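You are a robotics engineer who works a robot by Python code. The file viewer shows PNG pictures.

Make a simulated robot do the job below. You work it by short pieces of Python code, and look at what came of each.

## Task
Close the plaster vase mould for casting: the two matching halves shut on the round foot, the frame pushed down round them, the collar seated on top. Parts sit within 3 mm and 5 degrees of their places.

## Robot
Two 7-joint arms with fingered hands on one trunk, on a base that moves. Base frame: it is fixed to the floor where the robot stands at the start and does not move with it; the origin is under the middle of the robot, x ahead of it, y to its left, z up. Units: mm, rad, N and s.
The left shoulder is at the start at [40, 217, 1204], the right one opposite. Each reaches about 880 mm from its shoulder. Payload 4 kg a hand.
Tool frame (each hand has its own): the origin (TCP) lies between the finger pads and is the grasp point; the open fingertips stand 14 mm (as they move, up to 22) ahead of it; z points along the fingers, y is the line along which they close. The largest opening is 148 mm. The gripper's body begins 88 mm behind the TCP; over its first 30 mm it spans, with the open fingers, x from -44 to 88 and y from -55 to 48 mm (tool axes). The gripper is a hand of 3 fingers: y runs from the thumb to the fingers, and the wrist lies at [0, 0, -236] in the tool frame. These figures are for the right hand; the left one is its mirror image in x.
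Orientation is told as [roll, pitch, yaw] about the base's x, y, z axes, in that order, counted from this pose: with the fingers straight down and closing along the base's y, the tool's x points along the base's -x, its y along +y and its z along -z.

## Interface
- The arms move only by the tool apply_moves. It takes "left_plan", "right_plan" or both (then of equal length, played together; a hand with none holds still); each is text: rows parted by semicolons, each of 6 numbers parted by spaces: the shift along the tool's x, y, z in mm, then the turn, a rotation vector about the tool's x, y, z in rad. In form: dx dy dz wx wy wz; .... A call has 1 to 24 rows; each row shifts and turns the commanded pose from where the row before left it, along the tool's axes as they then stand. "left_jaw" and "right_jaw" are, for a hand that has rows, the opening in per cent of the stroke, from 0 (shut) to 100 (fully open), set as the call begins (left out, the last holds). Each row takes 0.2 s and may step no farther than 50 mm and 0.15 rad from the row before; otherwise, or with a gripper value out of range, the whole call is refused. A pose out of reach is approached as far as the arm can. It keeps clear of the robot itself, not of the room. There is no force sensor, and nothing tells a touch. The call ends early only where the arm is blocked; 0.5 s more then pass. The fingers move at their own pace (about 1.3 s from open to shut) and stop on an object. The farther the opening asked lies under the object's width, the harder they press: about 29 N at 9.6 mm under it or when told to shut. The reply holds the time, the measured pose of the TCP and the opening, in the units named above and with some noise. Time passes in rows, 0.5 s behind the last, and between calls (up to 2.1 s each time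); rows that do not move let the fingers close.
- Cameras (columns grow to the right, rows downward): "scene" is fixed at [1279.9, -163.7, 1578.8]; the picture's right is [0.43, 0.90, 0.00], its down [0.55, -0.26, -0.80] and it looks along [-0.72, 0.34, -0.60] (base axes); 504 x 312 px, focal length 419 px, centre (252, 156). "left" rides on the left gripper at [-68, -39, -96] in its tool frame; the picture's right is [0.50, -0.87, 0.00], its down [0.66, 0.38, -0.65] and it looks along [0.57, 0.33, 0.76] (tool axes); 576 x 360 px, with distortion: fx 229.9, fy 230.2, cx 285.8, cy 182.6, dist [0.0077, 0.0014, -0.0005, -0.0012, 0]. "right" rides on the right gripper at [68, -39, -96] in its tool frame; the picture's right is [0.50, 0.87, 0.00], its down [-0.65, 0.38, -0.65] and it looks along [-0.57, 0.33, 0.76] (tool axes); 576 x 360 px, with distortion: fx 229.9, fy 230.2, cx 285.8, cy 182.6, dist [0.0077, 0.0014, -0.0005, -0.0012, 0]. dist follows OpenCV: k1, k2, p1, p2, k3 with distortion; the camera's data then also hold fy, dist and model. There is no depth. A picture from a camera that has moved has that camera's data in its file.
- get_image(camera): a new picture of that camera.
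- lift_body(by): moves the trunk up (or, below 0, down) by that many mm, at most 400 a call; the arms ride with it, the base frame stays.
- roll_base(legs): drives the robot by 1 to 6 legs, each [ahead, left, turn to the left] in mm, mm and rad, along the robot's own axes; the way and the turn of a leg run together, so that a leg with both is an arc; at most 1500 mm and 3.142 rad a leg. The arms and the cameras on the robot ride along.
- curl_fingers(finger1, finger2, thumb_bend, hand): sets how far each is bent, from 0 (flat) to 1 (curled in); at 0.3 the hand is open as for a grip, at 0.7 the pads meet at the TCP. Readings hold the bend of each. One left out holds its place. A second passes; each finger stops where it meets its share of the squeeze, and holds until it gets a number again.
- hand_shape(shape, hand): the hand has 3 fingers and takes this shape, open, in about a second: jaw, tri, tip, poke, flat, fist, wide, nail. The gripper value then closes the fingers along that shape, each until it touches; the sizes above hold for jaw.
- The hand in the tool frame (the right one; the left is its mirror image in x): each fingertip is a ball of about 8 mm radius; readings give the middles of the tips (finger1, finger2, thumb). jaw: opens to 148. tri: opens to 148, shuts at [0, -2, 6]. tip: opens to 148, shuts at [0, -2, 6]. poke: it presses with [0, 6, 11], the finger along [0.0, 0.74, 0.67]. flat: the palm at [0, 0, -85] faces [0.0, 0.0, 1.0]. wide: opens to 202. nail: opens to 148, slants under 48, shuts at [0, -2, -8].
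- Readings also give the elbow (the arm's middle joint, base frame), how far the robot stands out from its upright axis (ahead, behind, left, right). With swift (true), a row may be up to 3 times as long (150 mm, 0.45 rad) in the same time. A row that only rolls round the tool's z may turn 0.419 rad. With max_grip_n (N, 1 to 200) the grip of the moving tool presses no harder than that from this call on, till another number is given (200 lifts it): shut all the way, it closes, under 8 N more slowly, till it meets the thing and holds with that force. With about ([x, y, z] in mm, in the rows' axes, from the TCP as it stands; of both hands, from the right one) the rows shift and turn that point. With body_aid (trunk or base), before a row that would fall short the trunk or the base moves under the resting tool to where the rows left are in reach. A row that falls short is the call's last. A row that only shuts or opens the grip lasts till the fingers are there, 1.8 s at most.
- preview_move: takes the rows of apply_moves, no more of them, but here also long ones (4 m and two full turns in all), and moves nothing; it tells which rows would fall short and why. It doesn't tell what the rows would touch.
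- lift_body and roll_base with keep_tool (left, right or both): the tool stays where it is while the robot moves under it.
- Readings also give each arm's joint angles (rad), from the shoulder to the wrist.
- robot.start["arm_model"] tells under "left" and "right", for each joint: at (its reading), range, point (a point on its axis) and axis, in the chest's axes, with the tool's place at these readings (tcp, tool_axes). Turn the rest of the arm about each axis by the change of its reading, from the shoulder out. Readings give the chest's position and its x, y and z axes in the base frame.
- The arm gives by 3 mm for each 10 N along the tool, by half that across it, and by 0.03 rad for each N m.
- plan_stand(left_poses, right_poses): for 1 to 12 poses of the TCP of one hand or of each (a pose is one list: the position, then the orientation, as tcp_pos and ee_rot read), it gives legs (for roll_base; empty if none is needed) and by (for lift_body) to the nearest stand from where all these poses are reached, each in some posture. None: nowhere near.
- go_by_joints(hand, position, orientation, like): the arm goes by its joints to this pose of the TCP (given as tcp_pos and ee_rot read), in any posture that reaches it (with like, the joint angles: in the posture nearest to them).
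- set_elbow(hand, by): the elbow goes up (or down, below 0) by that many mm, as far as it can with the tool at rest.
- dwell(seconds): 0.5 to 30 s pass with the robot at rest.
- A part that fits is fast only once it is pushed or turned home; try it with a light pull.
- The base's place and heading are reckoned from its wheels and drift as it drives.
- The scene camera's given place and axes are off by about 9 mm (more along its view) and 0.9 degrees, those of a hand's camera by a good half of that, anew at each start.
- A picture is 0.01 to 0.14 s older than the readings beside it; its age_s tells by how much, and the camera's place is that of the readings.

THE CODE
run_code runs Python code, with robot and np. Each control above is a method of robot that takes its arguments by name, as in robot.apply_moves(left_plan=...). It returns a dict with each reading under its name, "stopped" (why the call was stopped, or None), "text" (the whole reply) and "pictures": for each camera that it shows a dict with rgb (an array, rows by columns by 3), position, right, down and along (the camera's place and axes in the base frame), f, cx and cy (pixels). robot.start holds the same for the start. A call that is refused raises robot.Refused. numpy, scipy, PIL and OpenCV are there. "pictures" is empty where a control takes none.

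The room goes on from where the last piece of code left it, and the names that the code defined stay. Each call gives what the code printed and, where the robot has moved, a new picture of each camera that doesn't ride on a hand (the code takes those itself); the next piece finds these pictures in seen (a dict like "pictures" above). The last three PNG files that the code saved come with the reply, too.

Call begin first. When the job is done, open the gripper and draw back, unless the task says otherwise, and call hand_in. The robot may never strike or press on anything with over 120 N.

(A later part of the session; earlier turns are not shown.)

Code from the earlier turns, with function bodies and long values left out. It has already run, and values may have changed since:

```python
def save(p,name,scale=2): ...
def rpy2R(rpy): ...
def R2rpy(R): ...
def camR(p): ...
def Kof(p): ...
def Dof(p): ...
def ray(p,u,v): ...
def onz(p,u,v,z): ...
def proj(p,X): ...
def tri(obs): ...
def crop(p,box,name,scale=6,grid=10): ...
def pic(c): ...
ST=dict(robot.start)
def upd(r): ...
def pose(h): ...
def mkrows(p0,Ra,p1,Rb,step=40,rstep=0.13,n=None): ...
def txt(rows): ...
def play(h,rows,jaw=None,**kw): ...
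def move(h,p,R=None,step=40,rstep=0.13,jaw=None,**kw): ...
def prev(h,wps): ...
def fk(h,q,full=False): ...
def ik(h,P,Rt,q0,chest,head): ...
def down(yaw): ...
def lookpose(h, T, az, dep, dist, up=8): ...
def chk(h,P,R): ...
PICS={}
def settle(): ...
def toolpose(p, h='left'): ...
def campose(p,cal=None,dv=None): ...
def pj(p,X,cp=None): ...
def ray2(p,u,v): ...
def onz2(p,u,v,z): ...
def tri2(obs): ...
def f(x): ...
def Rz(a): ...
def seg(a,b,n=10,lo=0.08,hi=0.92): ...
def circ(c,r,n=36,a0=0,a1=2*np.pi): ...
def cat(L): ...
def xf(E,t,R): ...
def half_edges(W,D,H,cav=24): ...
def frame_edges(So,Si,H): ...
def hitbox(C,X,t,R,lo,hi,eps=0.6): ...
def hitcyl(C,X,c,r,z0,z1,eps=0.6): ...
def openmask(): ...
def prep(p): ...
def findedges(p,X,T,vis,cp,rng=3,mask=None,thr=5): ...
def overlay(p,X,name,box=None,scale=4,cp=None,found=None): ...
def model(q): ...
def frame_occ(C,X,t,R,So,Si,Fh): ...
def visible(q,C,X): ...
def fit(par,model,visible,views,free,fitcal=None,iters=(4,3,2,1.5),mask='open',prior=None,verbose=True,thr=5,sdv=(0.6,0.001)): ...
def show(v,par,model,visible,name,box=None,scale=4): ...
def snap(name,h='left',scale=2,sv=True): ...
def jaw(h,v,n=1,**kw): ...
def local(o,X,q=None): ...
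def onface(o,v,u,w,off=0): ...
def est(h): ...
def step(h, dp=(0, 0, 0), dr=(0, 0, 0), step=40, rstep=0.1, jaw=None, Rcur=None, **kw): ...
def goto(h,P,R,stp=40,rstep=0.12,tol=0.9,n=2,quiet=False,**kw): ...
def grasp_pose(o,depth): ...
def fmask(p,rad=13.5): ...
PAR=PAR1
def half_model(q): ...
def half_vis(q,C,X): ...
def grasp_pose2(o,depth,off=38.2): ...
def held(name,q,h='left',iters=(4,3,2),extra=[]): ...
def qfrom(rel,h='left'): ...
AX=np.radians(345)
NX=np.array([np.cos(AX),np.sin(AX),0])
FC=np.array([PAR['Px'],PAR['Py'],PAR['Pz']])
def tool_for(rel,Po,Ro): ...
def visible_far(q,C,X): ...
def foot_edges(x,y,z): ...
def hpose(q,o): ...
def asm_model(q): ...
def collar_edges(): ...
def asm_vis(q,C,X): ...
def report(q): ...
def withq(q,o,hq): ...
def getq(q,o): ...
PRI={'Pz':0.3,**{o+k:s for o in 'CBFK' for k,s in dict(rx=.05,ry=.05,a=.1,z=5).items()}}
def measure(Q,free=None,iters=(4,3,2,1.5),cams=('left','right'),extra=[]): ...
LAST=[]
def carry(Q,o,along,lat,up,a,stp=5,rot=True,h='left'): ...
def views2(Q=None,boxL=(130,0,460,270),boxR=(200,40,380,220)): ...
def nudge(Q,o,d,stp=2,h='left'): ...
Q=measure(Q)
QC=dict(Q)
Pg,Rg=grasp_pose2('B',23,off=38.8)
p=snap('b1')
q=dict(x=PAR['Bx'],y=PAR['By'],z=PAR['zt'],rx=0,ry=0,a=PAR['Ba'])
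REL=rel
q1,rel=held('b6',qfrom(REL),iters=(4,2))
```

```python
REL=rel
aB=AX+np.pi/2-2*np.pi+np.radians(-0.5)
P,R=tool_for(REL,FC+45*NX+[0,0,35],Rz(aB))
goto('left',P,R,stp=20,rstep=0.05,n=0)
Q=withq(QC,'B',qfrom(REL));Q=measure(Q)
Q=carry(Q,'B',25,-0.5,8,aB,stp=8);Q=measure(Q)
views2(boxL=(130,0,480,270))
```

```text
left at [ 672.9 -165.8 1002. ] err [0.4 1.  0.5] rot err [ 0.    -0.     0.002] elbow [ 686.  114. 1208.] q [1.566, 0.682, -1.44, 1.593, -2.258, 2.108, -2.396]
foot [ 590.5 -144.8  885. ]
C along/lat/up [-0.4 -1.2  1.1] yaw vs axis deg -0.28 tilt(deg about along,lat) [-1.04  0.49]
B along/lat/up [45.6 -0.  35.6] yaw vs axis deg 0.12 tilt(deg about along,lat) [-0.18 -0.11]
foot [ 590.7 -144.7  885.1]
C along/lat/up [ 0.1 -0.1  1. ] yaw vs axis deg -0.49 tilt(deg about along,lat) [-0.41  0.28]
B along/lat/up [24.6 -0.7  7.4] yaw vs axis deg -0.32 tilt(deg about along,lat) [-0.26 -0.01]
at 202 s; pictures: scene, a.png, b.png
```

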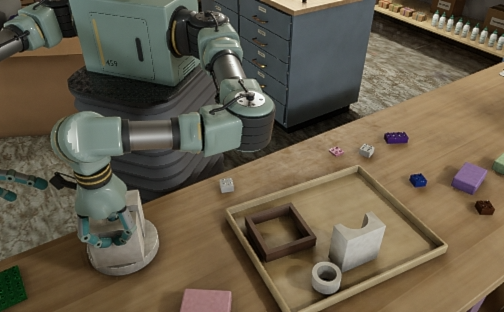

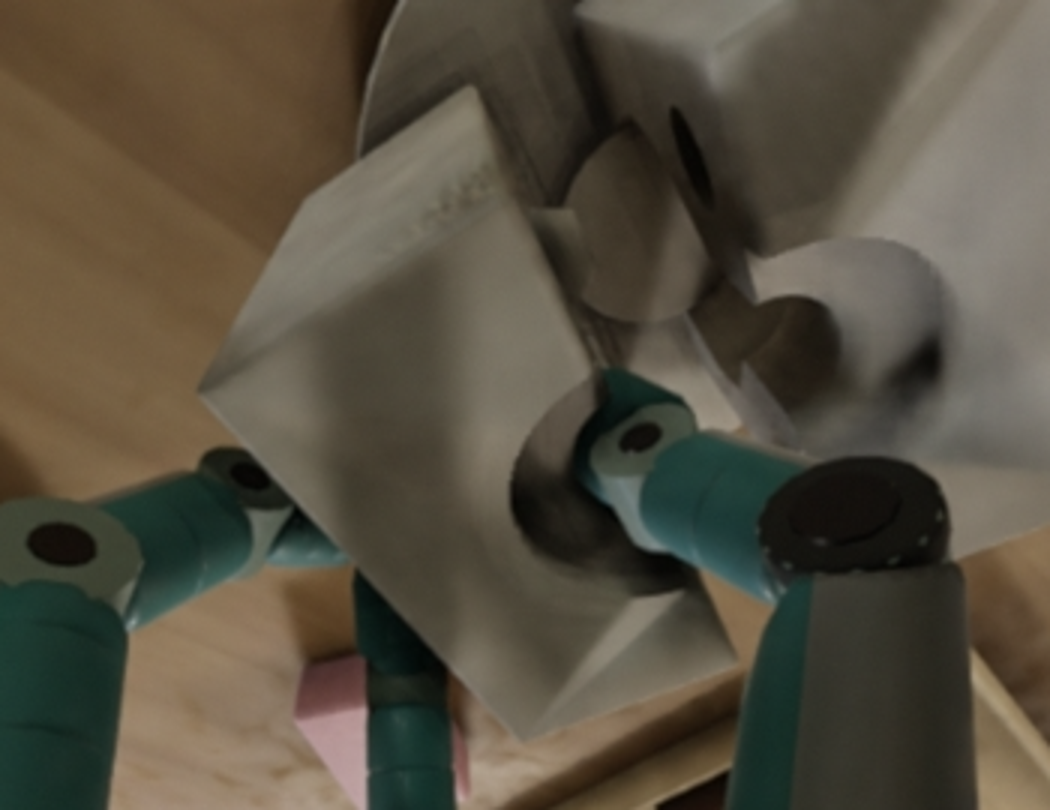

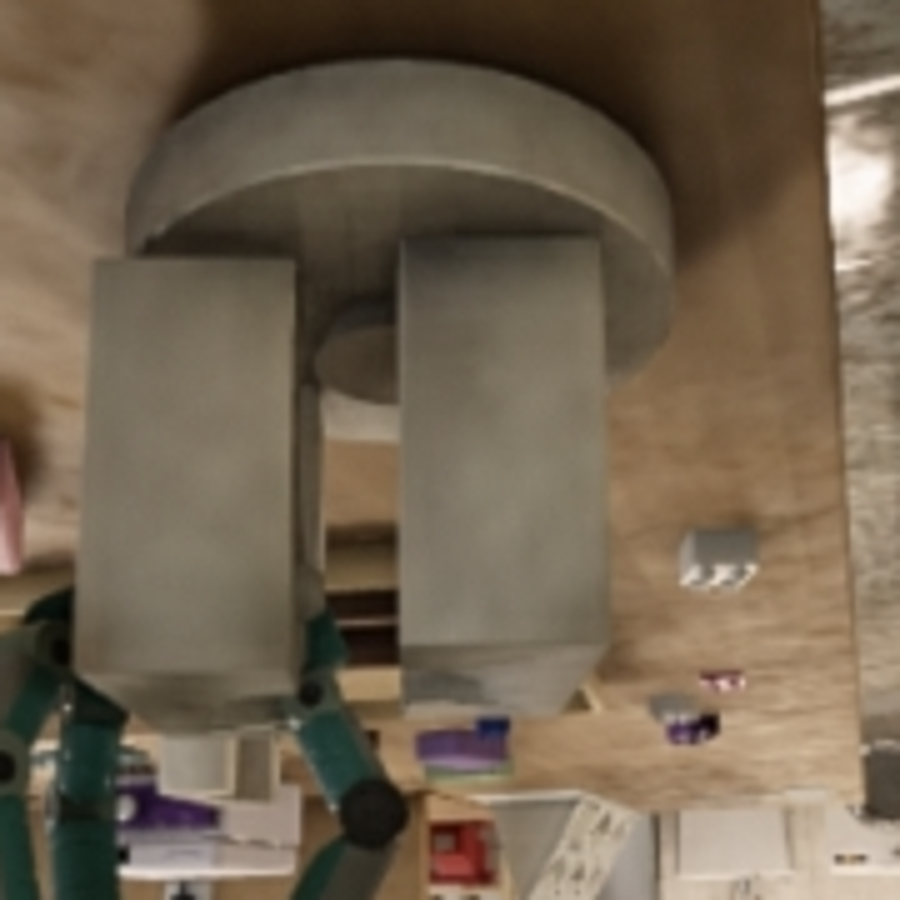

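```python
for k in ('Crx','Cry'):Q[k]=0
Q['Cz']=Q['Pz']+1.4
FREE=[k for k in Q if k not in('Crx','Cry')]
Q=carry(Q,'B',23,-0.4,1.2,aB,stp=2);Q=measure(Q,FREE)
Q=nudge(Q,'B',(0,0,-0.8));Q=measure(Q,FREE)
Q=nudge(Q,'B',(-9,0,0));Q=measure(Q,FREE);print(ST['left_fingertips'])
views2(boxL=(130,0,480,270))
```

```text
foot [ 590.3 -144.9  885.2]
C along/lat/up [ 0.5 -0.2  1.3] yaw vs axis deg -0.74 tilt(deg about along,lat) [0. 0.]
B along/lat/up [23.1 -2.   1.3] yaw vs axis deg -0.81 tilt(deg about along,lat) [-0.46  0.17]
foot [ 590.3 -144.9  885.2]
C along/lat/up [ 0.6 -0.2  1.3] yaw vs axis deg -0.69 tilt(deg about along,lat) [0. 0.]
B along/lat/up [23.1 -2.   1.4] yaw vs axis deg -0.73 tilt(deg about along,lat) [-0.43  0.15]
foot [ 590.4 -144.9  885.2]
C along/lat/up [ 0.6 -0.1  1.4] yaw vs axis deg -0.72 tilt(deg about along,lat) [0. 0.]
B along/lat/up [13.5 -1.5  1.6] yaw vs axis deg -0.73 tilt(deg about along,lat) [-0.23  0.14]
[[-8.3, 14.2, 1.1], [8.4, 14.3, 1.0], [0.2, -33.0, 5.6]]
at 207 s; pictures: scene, a.png, b.png
```

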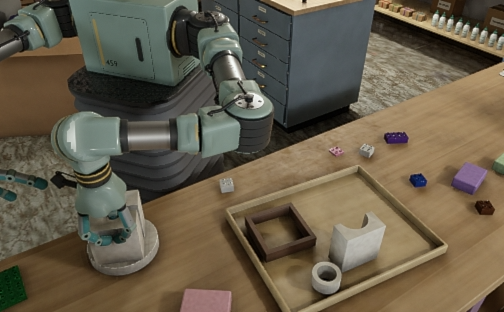

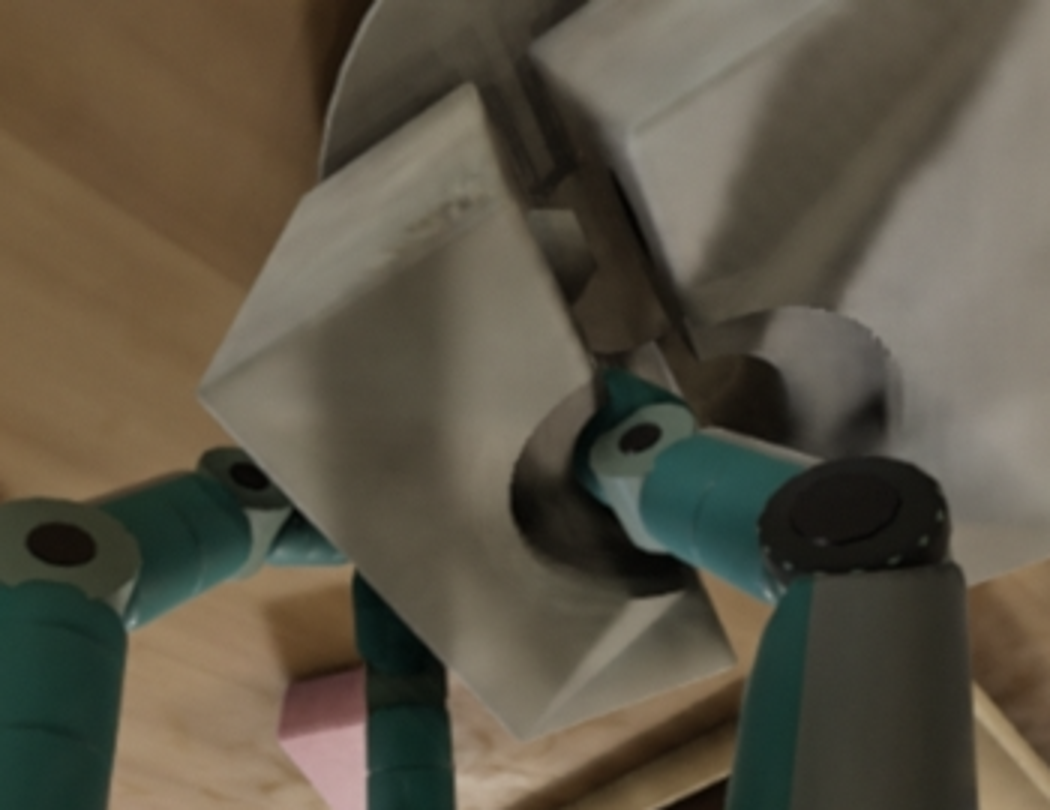

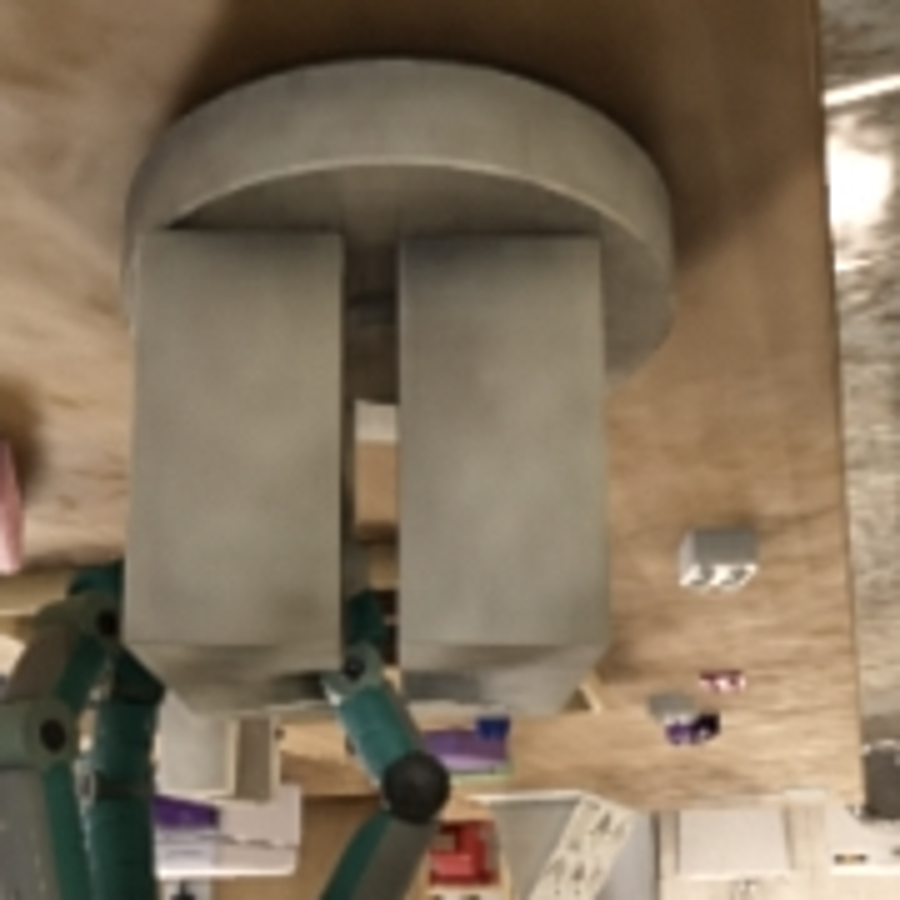

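```python
Q=nudge(Q,'B',(-1.5,1.3,0),stp=1);Q=measure(Q,FREE)
jaw('left',33,n=3);jaw('left',41,n=2);Q=measure(Q,FREE)
step('left',(0,0,12),step=4);Q=measure(Q,FREE);print(ST['left_fingertips'])
step('left',(0,0,50),step=10);settle();Q=measure(Q,FREE)
views2(boxL=(130,0,480,270))
```

```text
foot [ 590.4 -144.9  885.3]
C along/lat/up [ 0.6 -0.1  1.5] yaw vs axis deg -0.80 tilt(deg about along,lat) [0. 0.]
B along/lat/up [12.1 -1.   1.7] yaw vs axis deg -0.67 tilt(deg about along,lat) [-0.19  0.28]
left w 50.0 bend [0.59, 0.58, 0.56] tips [[-25.2, 16.8, 5.0], [24.8, 17.6, 4.5], [0.7, -34.2, 5.8]]
left w 61.6 bend [0.54, 0.53, 0.53] tips [[-33.3, 18.9, 5.7], [32.9, 20.2, 5.5], [0.1, -38.1, 6.2]]
foot [ 590.5 -144.8  885.4]
C along/lat/up [ 0.6 -0.1  1.6] yaw vs axis deg -0.75 tilt(deg about along,lat) [0. 0.]
B along/lat/up [12.  -0.9  1.7] yaw vs axis deg -0.61 tilt(deg about along,lat) [-0.27  0.19]
foot [ 590.2 -145.2  885.4]
C along/lat/up [0.5 0.3 1.2] yaw vs axis deg -0.66 tilt(deg about along,lat) [0. 0.]
B along/lat/up [12.  -0.8  1.5] yaw vs axis deg -0.63 tilt(deg about along,lat) [-0.2   0.17]
[[-33.3, 18.9, 5.7], [32.9, 20.2, 5.5], [0.1, -38.1, 6.2]]
foot [ 589.7 -145.2  885.3]
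C along/lat/up [0.5 0.2 1.1] yaw vs axis deg -0.44 tilt(deg about along,lat) [0. 0.]
B along/lat/up [12.2 -0.6  1.6] yaw vs axis deg -0.97 tilt(deg about along,lat) [-0.11  0.21]
at 214 s; pictures: scene, a.png, b.png
```

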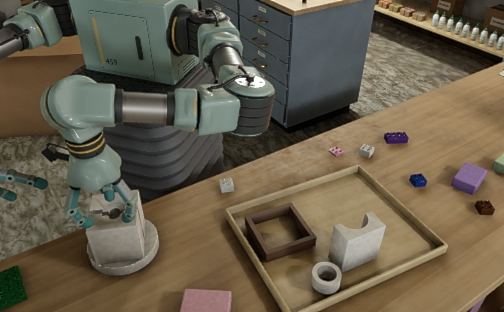

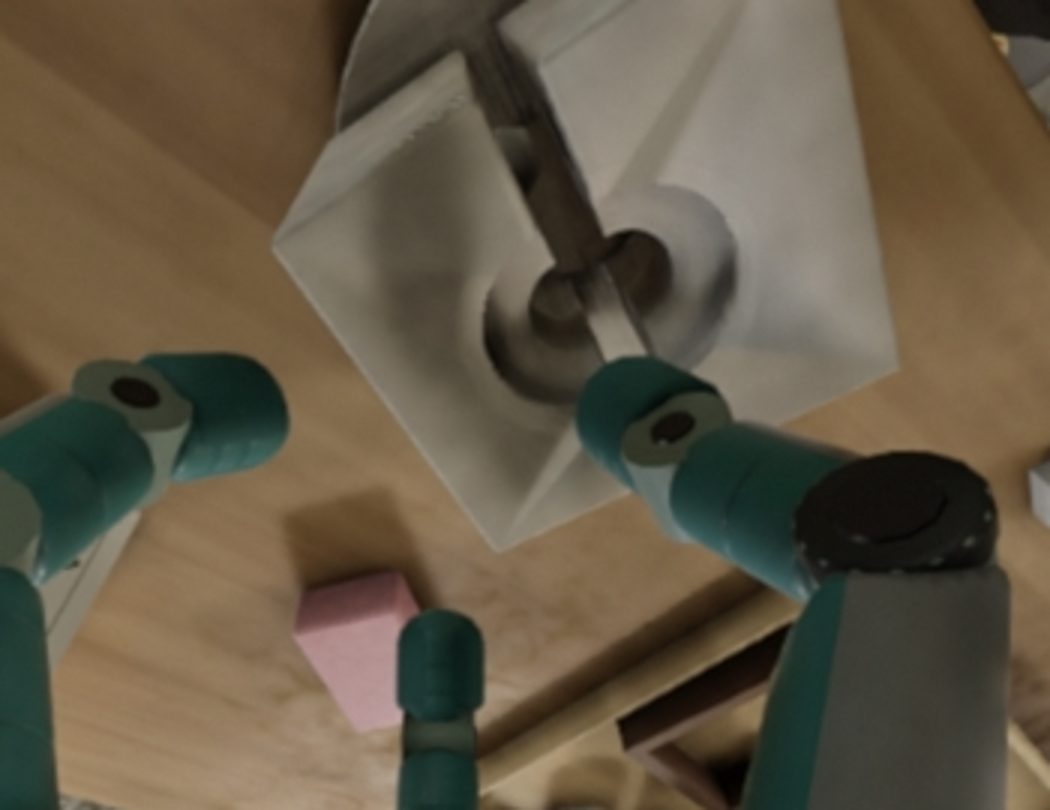

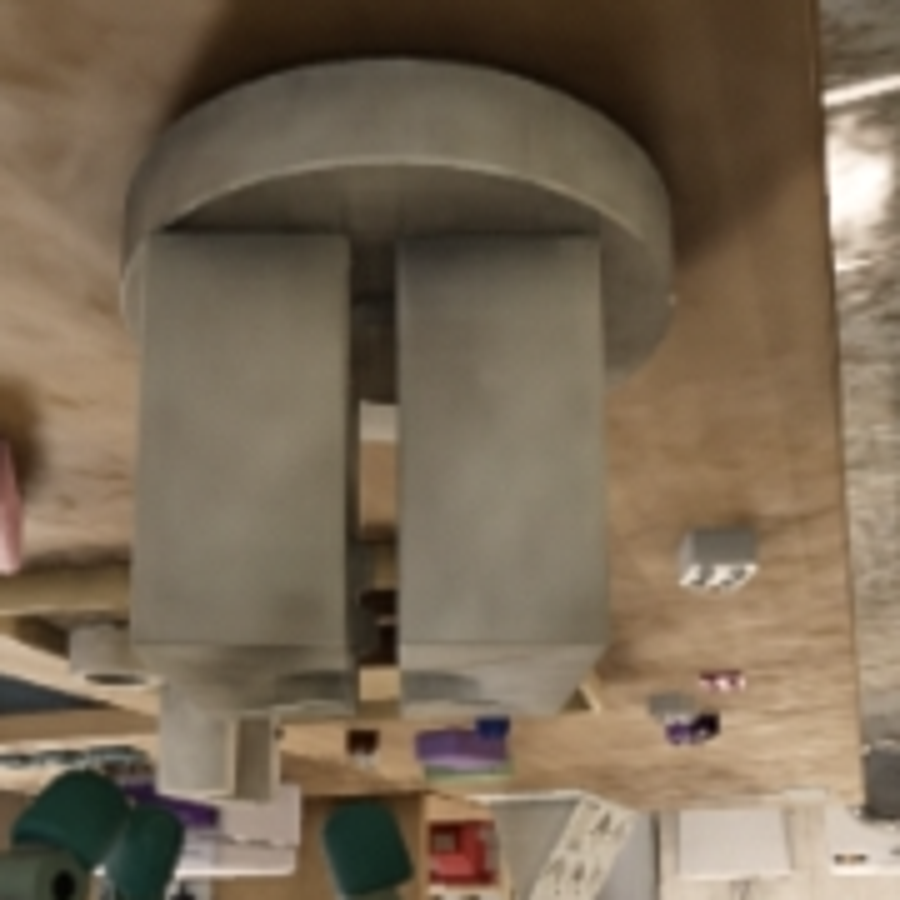

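```python
QB=dict(Q)
FC=np.array([590.3,-144.9,885.3]);ZD=886.7
Rp=down(AX-np.pi/2)
def thumb_at(along,lat,up): # tool position so that thumb centre is there
    T=np.array([FC[0],FC[1],ZD])+Rz(AX)@np.array([along,lat,up],float);return T-Rp@np.array([0,-82,6.])
P=thumb_at(12+47.5+9+14,-0.5,20);print(P,np.array([[-71,41,6],[71,41,6]])@Rp.T+P)
chk('left',P,Rp)
print('pink',onz2(PICS['b6'],173,135,885),onz2(PICS['b6'],178,122,885),'card',onz2(PICS['b6'],103,73,862))
move('left',(P[0],P[1],1040),Rp,jaw=100)
goto('left',P+[0,0,50],Rp,stp=20,n=0)
goto('left',P,Rp,stp=12)
print(ST['left_fingertips'])
FREE2=['Bx','By','Ba','Bry','Brx','Cx','Cy','Ca','Px','Py']
Q=measure(Q,FREE2);views2(boxL=(0,0,576,360),boxR=(170,40,380,220))
```

```text
[ 749.065 -187.959  912.7  ] [[ 770.292 -267.151  906.7  ]
 [ 807.044 -129.99   906.7  ]]
P [ 749. -188.  913.] rpy [ 0.    0.   -1.83] q [ 1.4   0.59 -1.45  1.2  -2.31  1.88 -2.59] err 0.0 elbow [ 676.   82. 1159.]
pink [822.624 -88.435 885.   ] [803.148 -93.031 885.   ] card [ 826.5   -177.364  862.   ]
left at [ 752.  -185.5 1040.7] rpy [-0.005, -0.001, -1.832] err [2.9 2.5 0.7] rot err 0.005 w 146.1
left at [ 749.  -189.2  962.8] err [-0.1 -1.3  0.1] rot err [-0.002 -0.003  0.002] elbow [ 680.   85. 1191.] q [1.546, 0.613, -1.506, 1.262, -2.253, 1.962, -2.588]
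left at [ 749.9 -188.5  911.7] err [ 0.8 -0.5 -1. ] rot err [-0.001 -0.001  0.002] elbow [ 679.   87. 1165.] q [1.454, 0.613, -1.501, 1.25, -2.257, 1.862, -2.55]
[[-71.5, 40.9, 6.3], [71.4, 40.7, 6.3], [-0.9, -81.7, 6.1]]
foot [ 590.1 -144.9  885.3]
C along/lat/up [0.5 0.5 1.1] yaw vs axis deg -0.65 tilt(deg about along,lat) [0. 0.]
B along/lat/up [12.6 -0.2  1.6] yaw vs axis deg -0.90 tilt(deg about along,lat) [0.22 0.06]
at 220 s; pictures: scene, a.png, b.png
```

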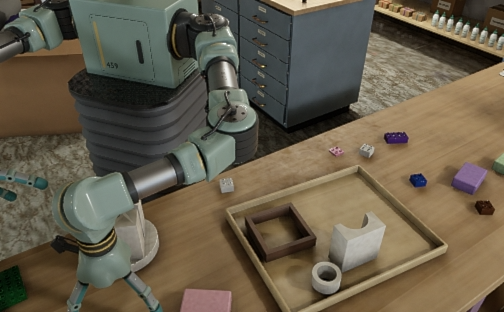

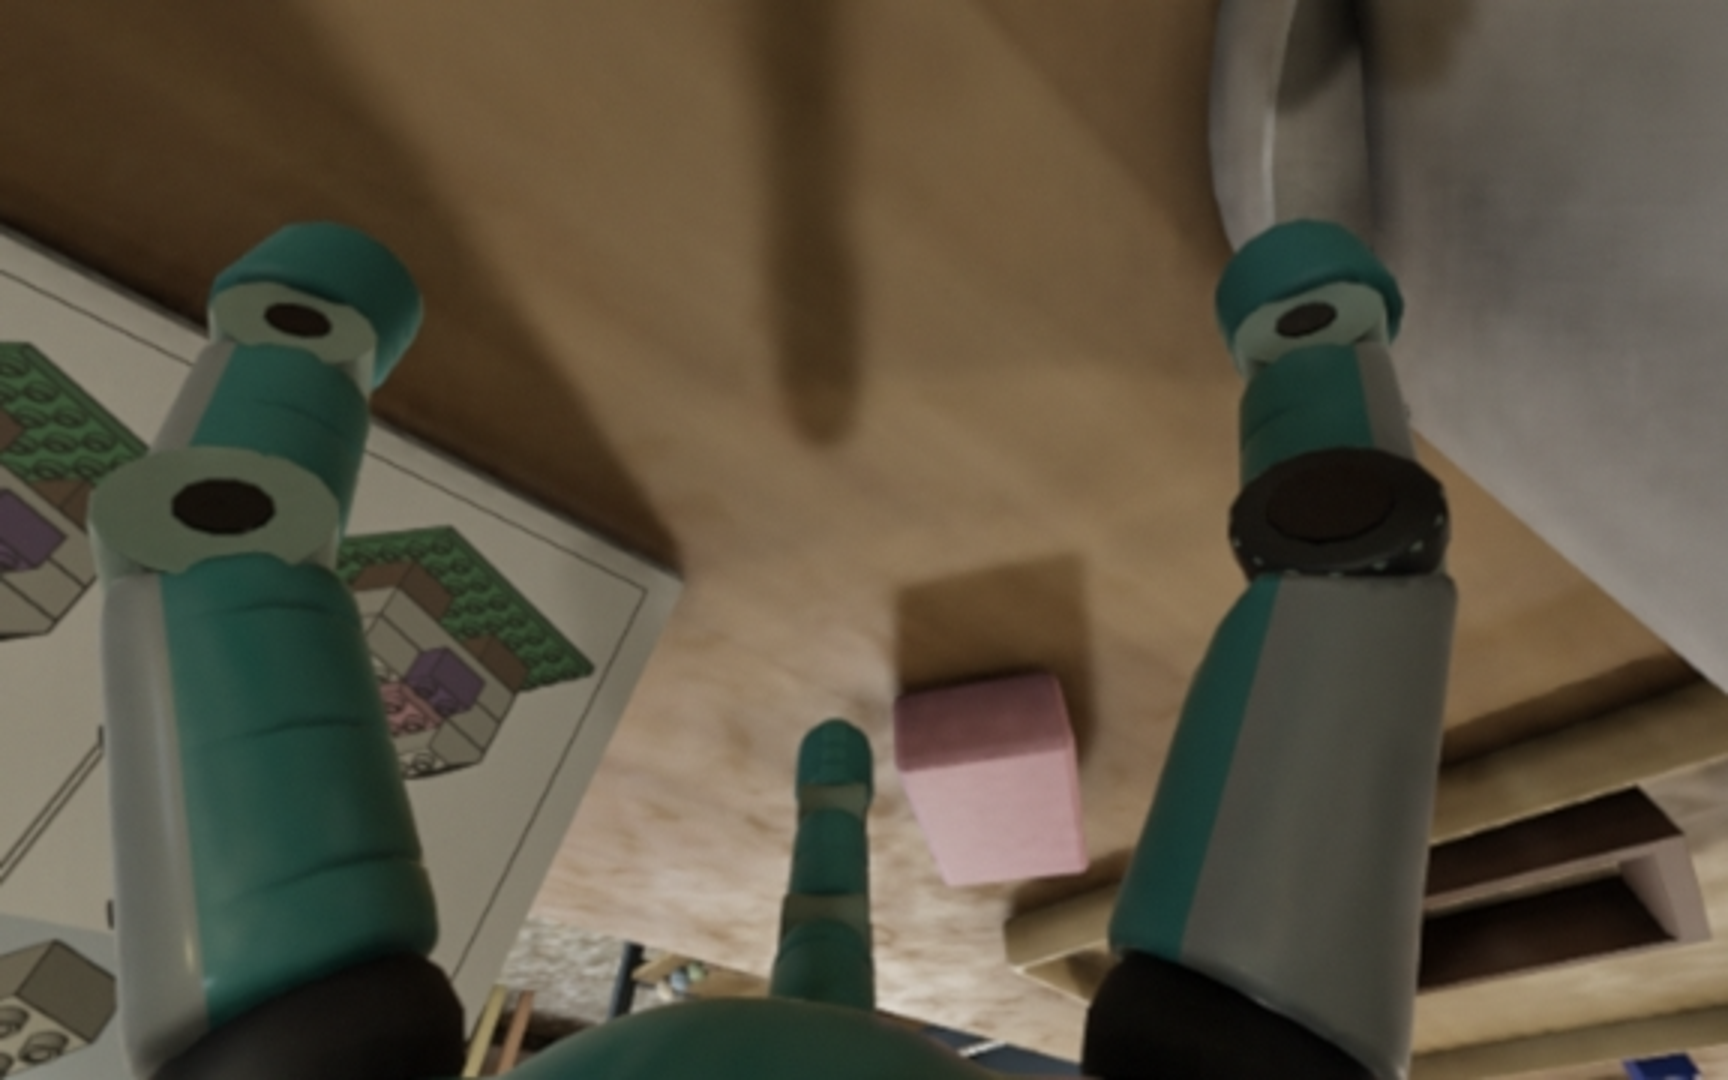

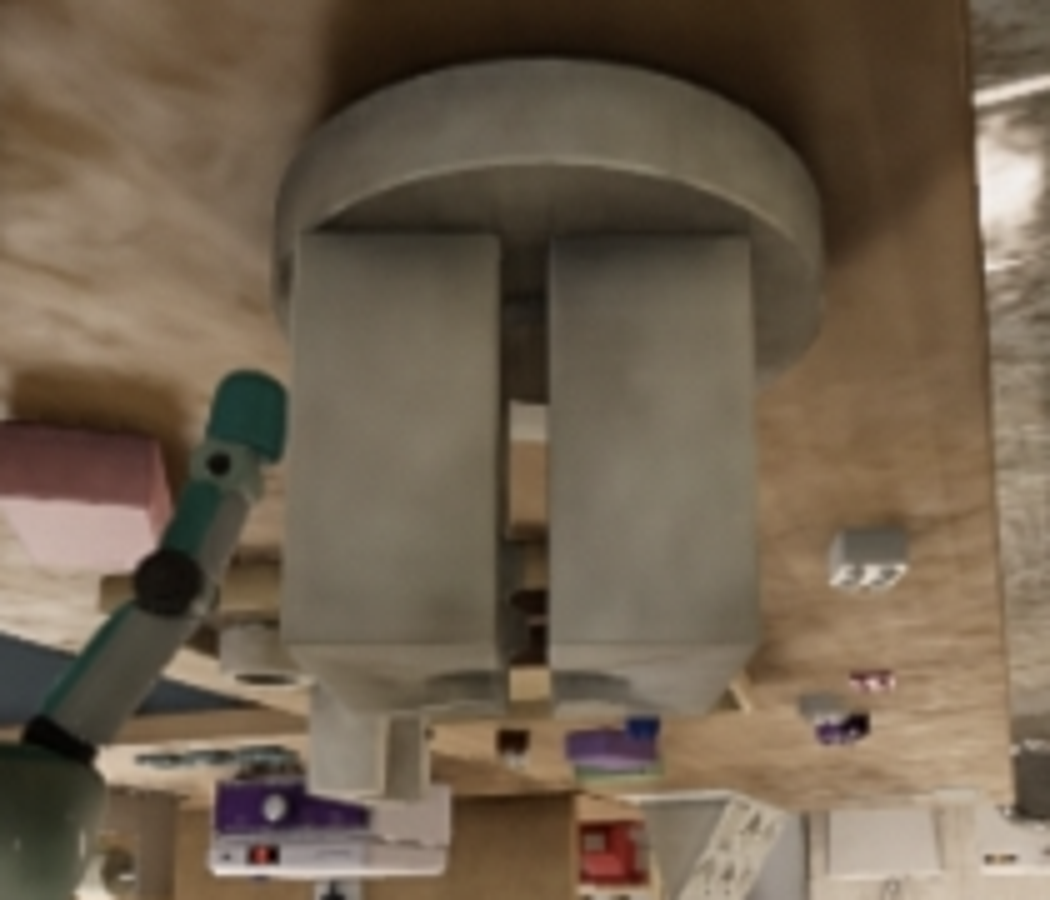

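```python
FREE3=['Bx','By','Ba','Bry','Brx','Cx','Cy','Ca','Px','Py']
def thumb_along():
    t,R=est('left');return ((t+R@np.array(ST['left_fingertips'][2])-[FC[0],FC[1],ZD])@Rz(AX)).round(1)
for d in (9,4,3,3):
    step('left',-d*NX,step=2);settle();print('thumb',thumb_along());Q=measure(Q,FREE3,iters=(5,3,2,1.5))
views2(boxL=(0,0,576,360),boxR=(170,40,380,220))
import os;os.remove('a.png')
```

```text
thumb [73.5 -1.  19.1]
foot [ 590.2 -145.   885.3]
C along/lat/up [0.5 0.3 1.1] yaw vs axis deg -0.66 tilt(deg about along,lat) [0. 0.]
B along/lat/up [12.4 -0.8  1.6] yaw vs axis deg -0.82 tilt(deg about along,lat) [0.18 0.01]
thumb [69.9 -1.8 19.9]
foot [ 590.3 -145.1  885.3]
C along/lat/up [0.4 0.2 1.1] yaw vs axis deg -0.69 tilt(deg about along,lat) [0. 0.]
B along/lat/up [12.5 -0.6  1.6] yaw vs axis deg -0.79 tilt(deg about along,lat) [ 0.29 -0.05]
thumb [68.2 -0.3 19.5]
foot [ 590.4 -144.9  885.3]
C along/lat/up [0.5 0.3 1.1] yaw vs axis deg -0.73 tilt(deg about along,lat) [0. 0.]
B along/lat/up [12.4 -0.5  1.6] yaw vs axis deg -0.82 tilt(deg about along,lat) [ 0.29 -0.07]
thumb [63.6 -1.1 21.1]
foot [ 591.  -144.7  885.3]
C along/lat/up [0.2 0.5 1.1] yaw vs axis deg -0.75 tilt(deg about along,lat) [0. 0.]
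B along/lat/up [9.  0.4 1.6] yaw vs axis deg -2.48 tilt(deg about along,lat) [0.18 0.06]
at 226 s; pictures: scene, b.png
```

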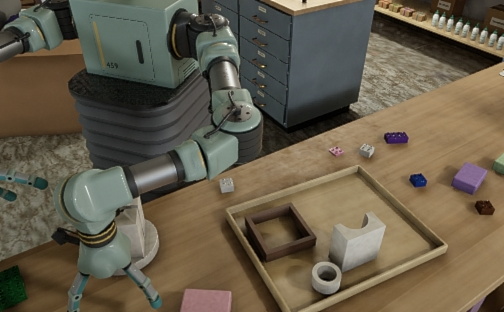

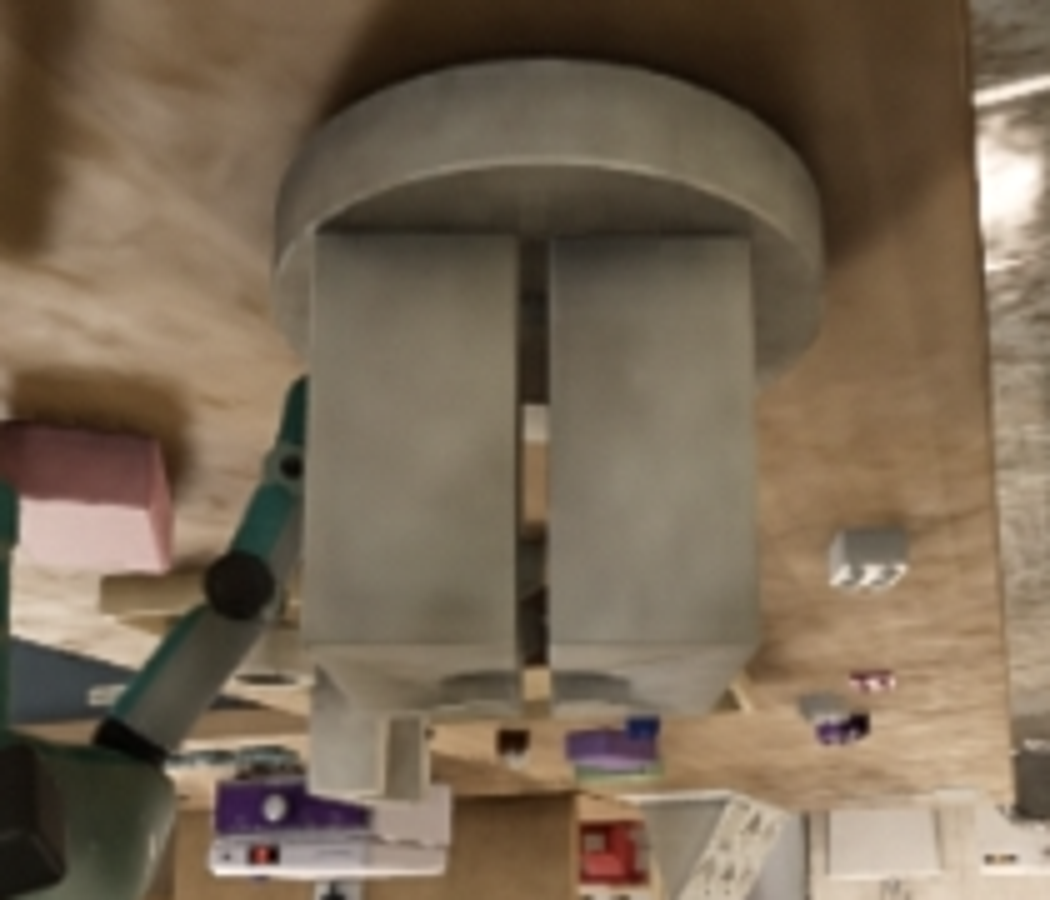

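```python
LX=Rz(AX)[:,1]
step('left',3*NX,step=3);step('left',9*LX,step=5);step('left',-3*NX,step=2)
for d in (2,2):
    step('left',-d*NX,step=1);settle();print('thumb',thumb_along());Q=measure(Q,FREE3,iters=(5,3,2,1.5))
crop(PICS[LAST[1]],(170,40,380,220),'b.png',5,0)
```

```text
thumb [62.1  7.2 20.1]
foot [ 590.7 -144.7  885.3]
C along/lat/up [0.4 0.5 1.1] yaw vs axis deg -0.73 tilt(deg about along,lat) [0. 0.]
B along/lat/up [8.4 0.5 1.6] yaw vs axis deg -2.15 tilt(deg about along,lat) [ 0.38 -0.19]
thumb [59.   8.5 21.2]
foot [ 590.8 -144.5  885.3]
C along/lat/up [0.7 0.3 1.1] yaw vs axis deg -0.97 tilt(deg about along,lat) [0. 0.]
B along/lat/up [5.5 0.5 1.6] yaw vs axis deg -1.58 tilt(deg about along,lat) [ 0.6  -0.25]
at 231 s; pictures: scene, b.png
```

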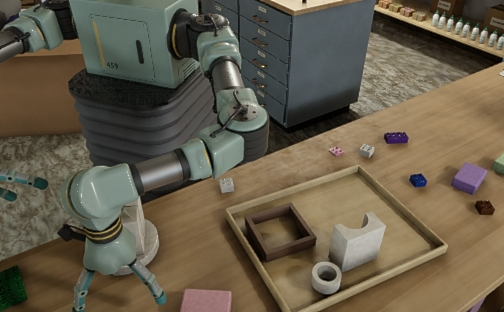

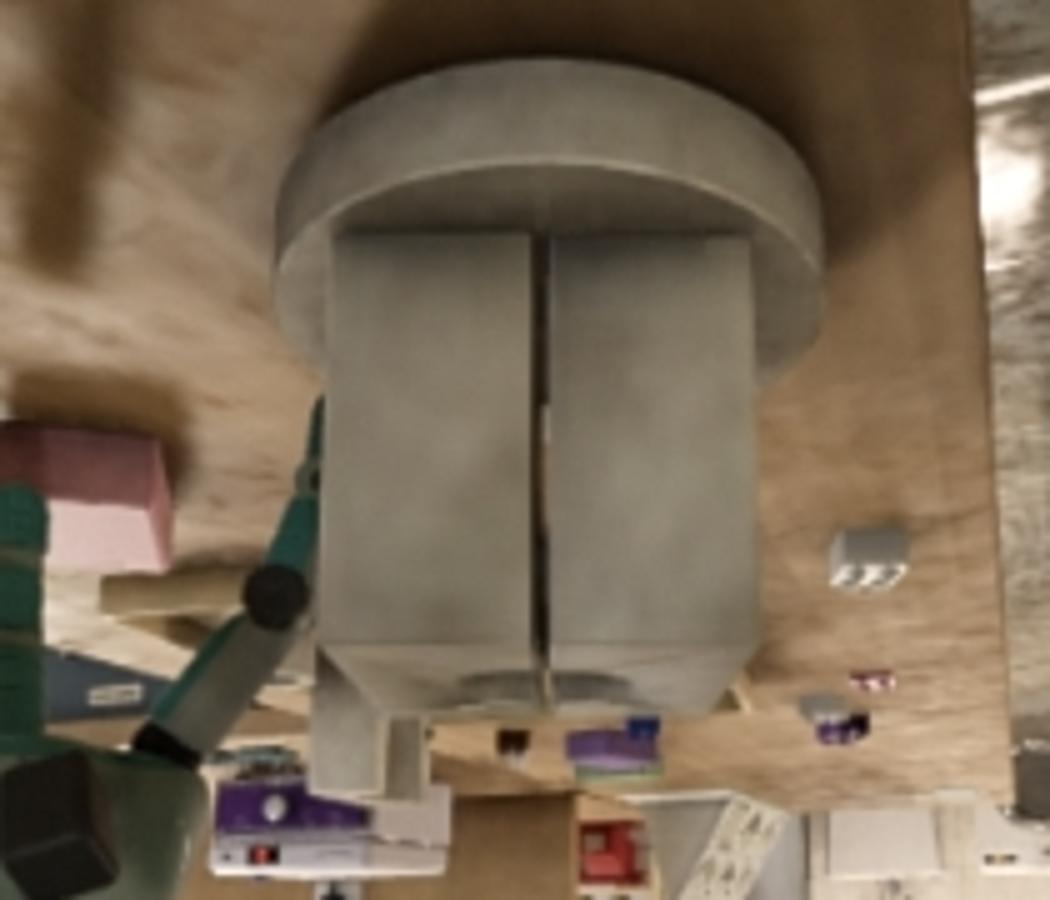

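```python
for d in (2,2):
    step('left',-d*NX,step=1);settle();print('thumb',thumb_along());Q['Bx']-=d*NX[0];Q['By']-=d*NX[1];Q=measure(Q,FREE3,iters=(3,2,1.5))
crop(PICS[LAST[1]],(170,40,380,220),'b.png',5,0)
```

```text
thumb [57.7  7.6 20. ]
foot [ 590.7 -144.8  885.3]
C along/lat/up [0.1 1.  1.1] yaw vs axis deg -0.60 tilt(deg about along,lat) [0. 0.]
B along/lat/up [1.1 0.7 1.6] yaw vs axis deg 0.71 tilt(deg about along,lat) [ 0.4  -0.01]
thumb [55.2  7.6 20.9]
foot [ 590.4 -145.3  885.3]
C along/lat/up [0.5 1.1 1.1] yaw vs axis deg -0.61 tilt(deg about along,lat) [0. 0.]
B along/lat/up [0.3 0.4 1.6] yaw vs axis deg 0.39 tilt(deg about along,lat) [ 0.38 -0.15]
at 234 s; pictures: scene, b.png
```

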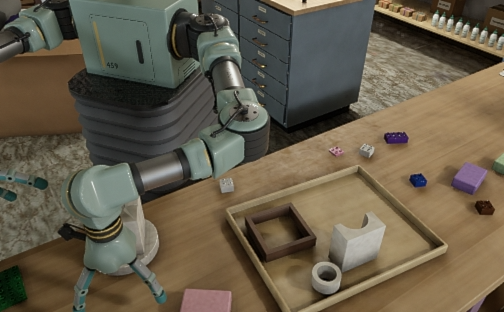

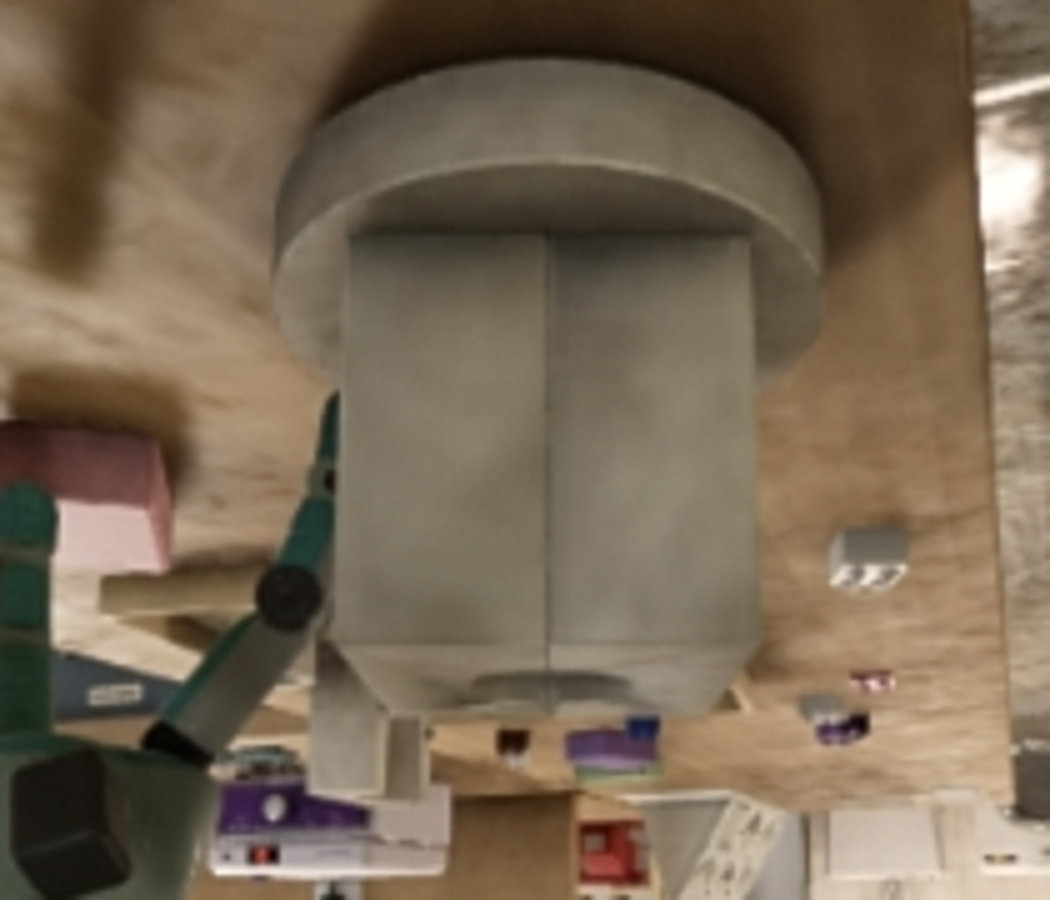

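```python
step('left',20*NX,step=5)
step('left',(0,0,150),step=25)
print(pose('left')[0])
MC=np.array([590.3,-145,985])
vs=[]
for az,dep,dist in ((75,75,200),(165,55,230),(255,50,230)):
    P,R=lookpose('left',MC-[0,0,20],az,dep,dist+20,up=12);tips=np.array(ST['left_fingertips'])@R.T+P
    chk('left',P,R);print(tips[:,2].round())
```

```text
[ 746.6 -178.3 1064.4]
P [ 589. -150. 1066.] rpy [-0.12 -0.21 -1.3 ] q [ 1.52  0.78 -1.16  2.   -2.2   2.08 -1.56] err 0.0 elbow [ 693.  150. 1195.]
[1070. 1040. 1070.]
P [ 645. -160. 1083.] rpy [0.05 0.09 0.26] q [ 1.5   0.59 -1.05  1.55 -2.81  2.85 -0.81] err 0.0 elbow [ 680.   82. 1191.]
[1072. 1086. 1073.]
P [ 608.  -81. 1078.] rpy [0.1  0.17 1.84] q [ 2.51  0.44 -2.56  2.5  -2.28  0.87 -2.99] err 133.5 elbow [ 581.  124. 1455.]
[1063. 1087. 1064.]
at 237 s; pictures: scene
```

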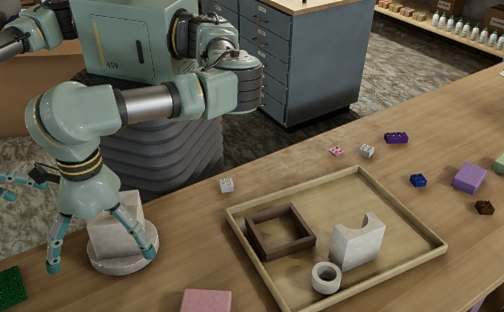

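```python
vs=[]
for i,(az,dep,dist) in enumerate(((75,75,200),(165,60,230),(240,58,220))):
    P,R=lookpose('left',MC-[0,0,20],az,dep,dist+20,up=12)
    move('left',P,R);settle();print(ST['left_elbow']);p=snap('s%d'%i,sv=False);p['mask']=fmask(p);vs.append('s%d'%i)
p=snap('s3','right',sv=False);p['mask']=fmask(p);vs.append('s3')
Q.update(Crx=0,Cry=0,Brx=0,Bry=0)
Q,_,dv=fit(Q,asm_model,asm_vis,vs,list(Q),iters=(3,2,1.5),prior=PRI);report(Q)
for i,n in enumerate('abc'):crop(PICS['s%d'%i],(170,30,400,240),n+'.png',5,0)
```

```text
left at [ 586.9 -151.6 1063.2] rpy [-0.124, -0.207, -1.294] err [-1.8 -2.  -2.9] rot err 0.004 w 146.7
[694.2, 154.6, 1209.7]
left at [ 633.6 -155.7 1089.4] rpy [0.009, 0.014, 0.263] err [-0.9  1.6  2. ] rot err 0.004 w 146.7
[687.5, 105.4, 1234.8]
left at [ 614.6 -105.7 1076.6] rpy [0.024, 0.049, 1.567] err [ 1.5  0.6 -0.6] rot err 0.005 w 146.7
[693.1, 151.8, 1206.4]
n [127, 128, 156, 158] rms px 0.34
{'Px': (590.4, 0.3), 'Py': (-144.9, 0.3), 'Pz': (885.4, 0.3), 'Cx': (590.8, 0.4), 'Cy': (-145.3, 0.4), 'Cz': (887.1, 0.3), 'Crx': (-0.001, 0.003), 'Cry': (-0.002, 0.004), 'Ca': (-1.838, 0.003), 'Bx': (590.9, 0.4), 'By': (-145.6, 0.4), 'Bz': (887.7, 0.3), 'Brx': (0.003, 0.003), 'Bry': (-0.005, 0.003), 'Ba': (1.308, 0.002)}
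foot [ 590.4 -144.9  885.4]
C along/lat/up [ 0.5 -0.3  1.8] yaw vs axis deg -0.28 tilt(deg about along,lat) [-0.05 -0.15]
B along/lat/up [ 0.7 -0.5  2.3] yaw vs axis deg -0.07 tilt(deg about along,lat) [ 0.22 -0.27]
at 246 s; pictures: scene, a.png, b.png, c.png
```

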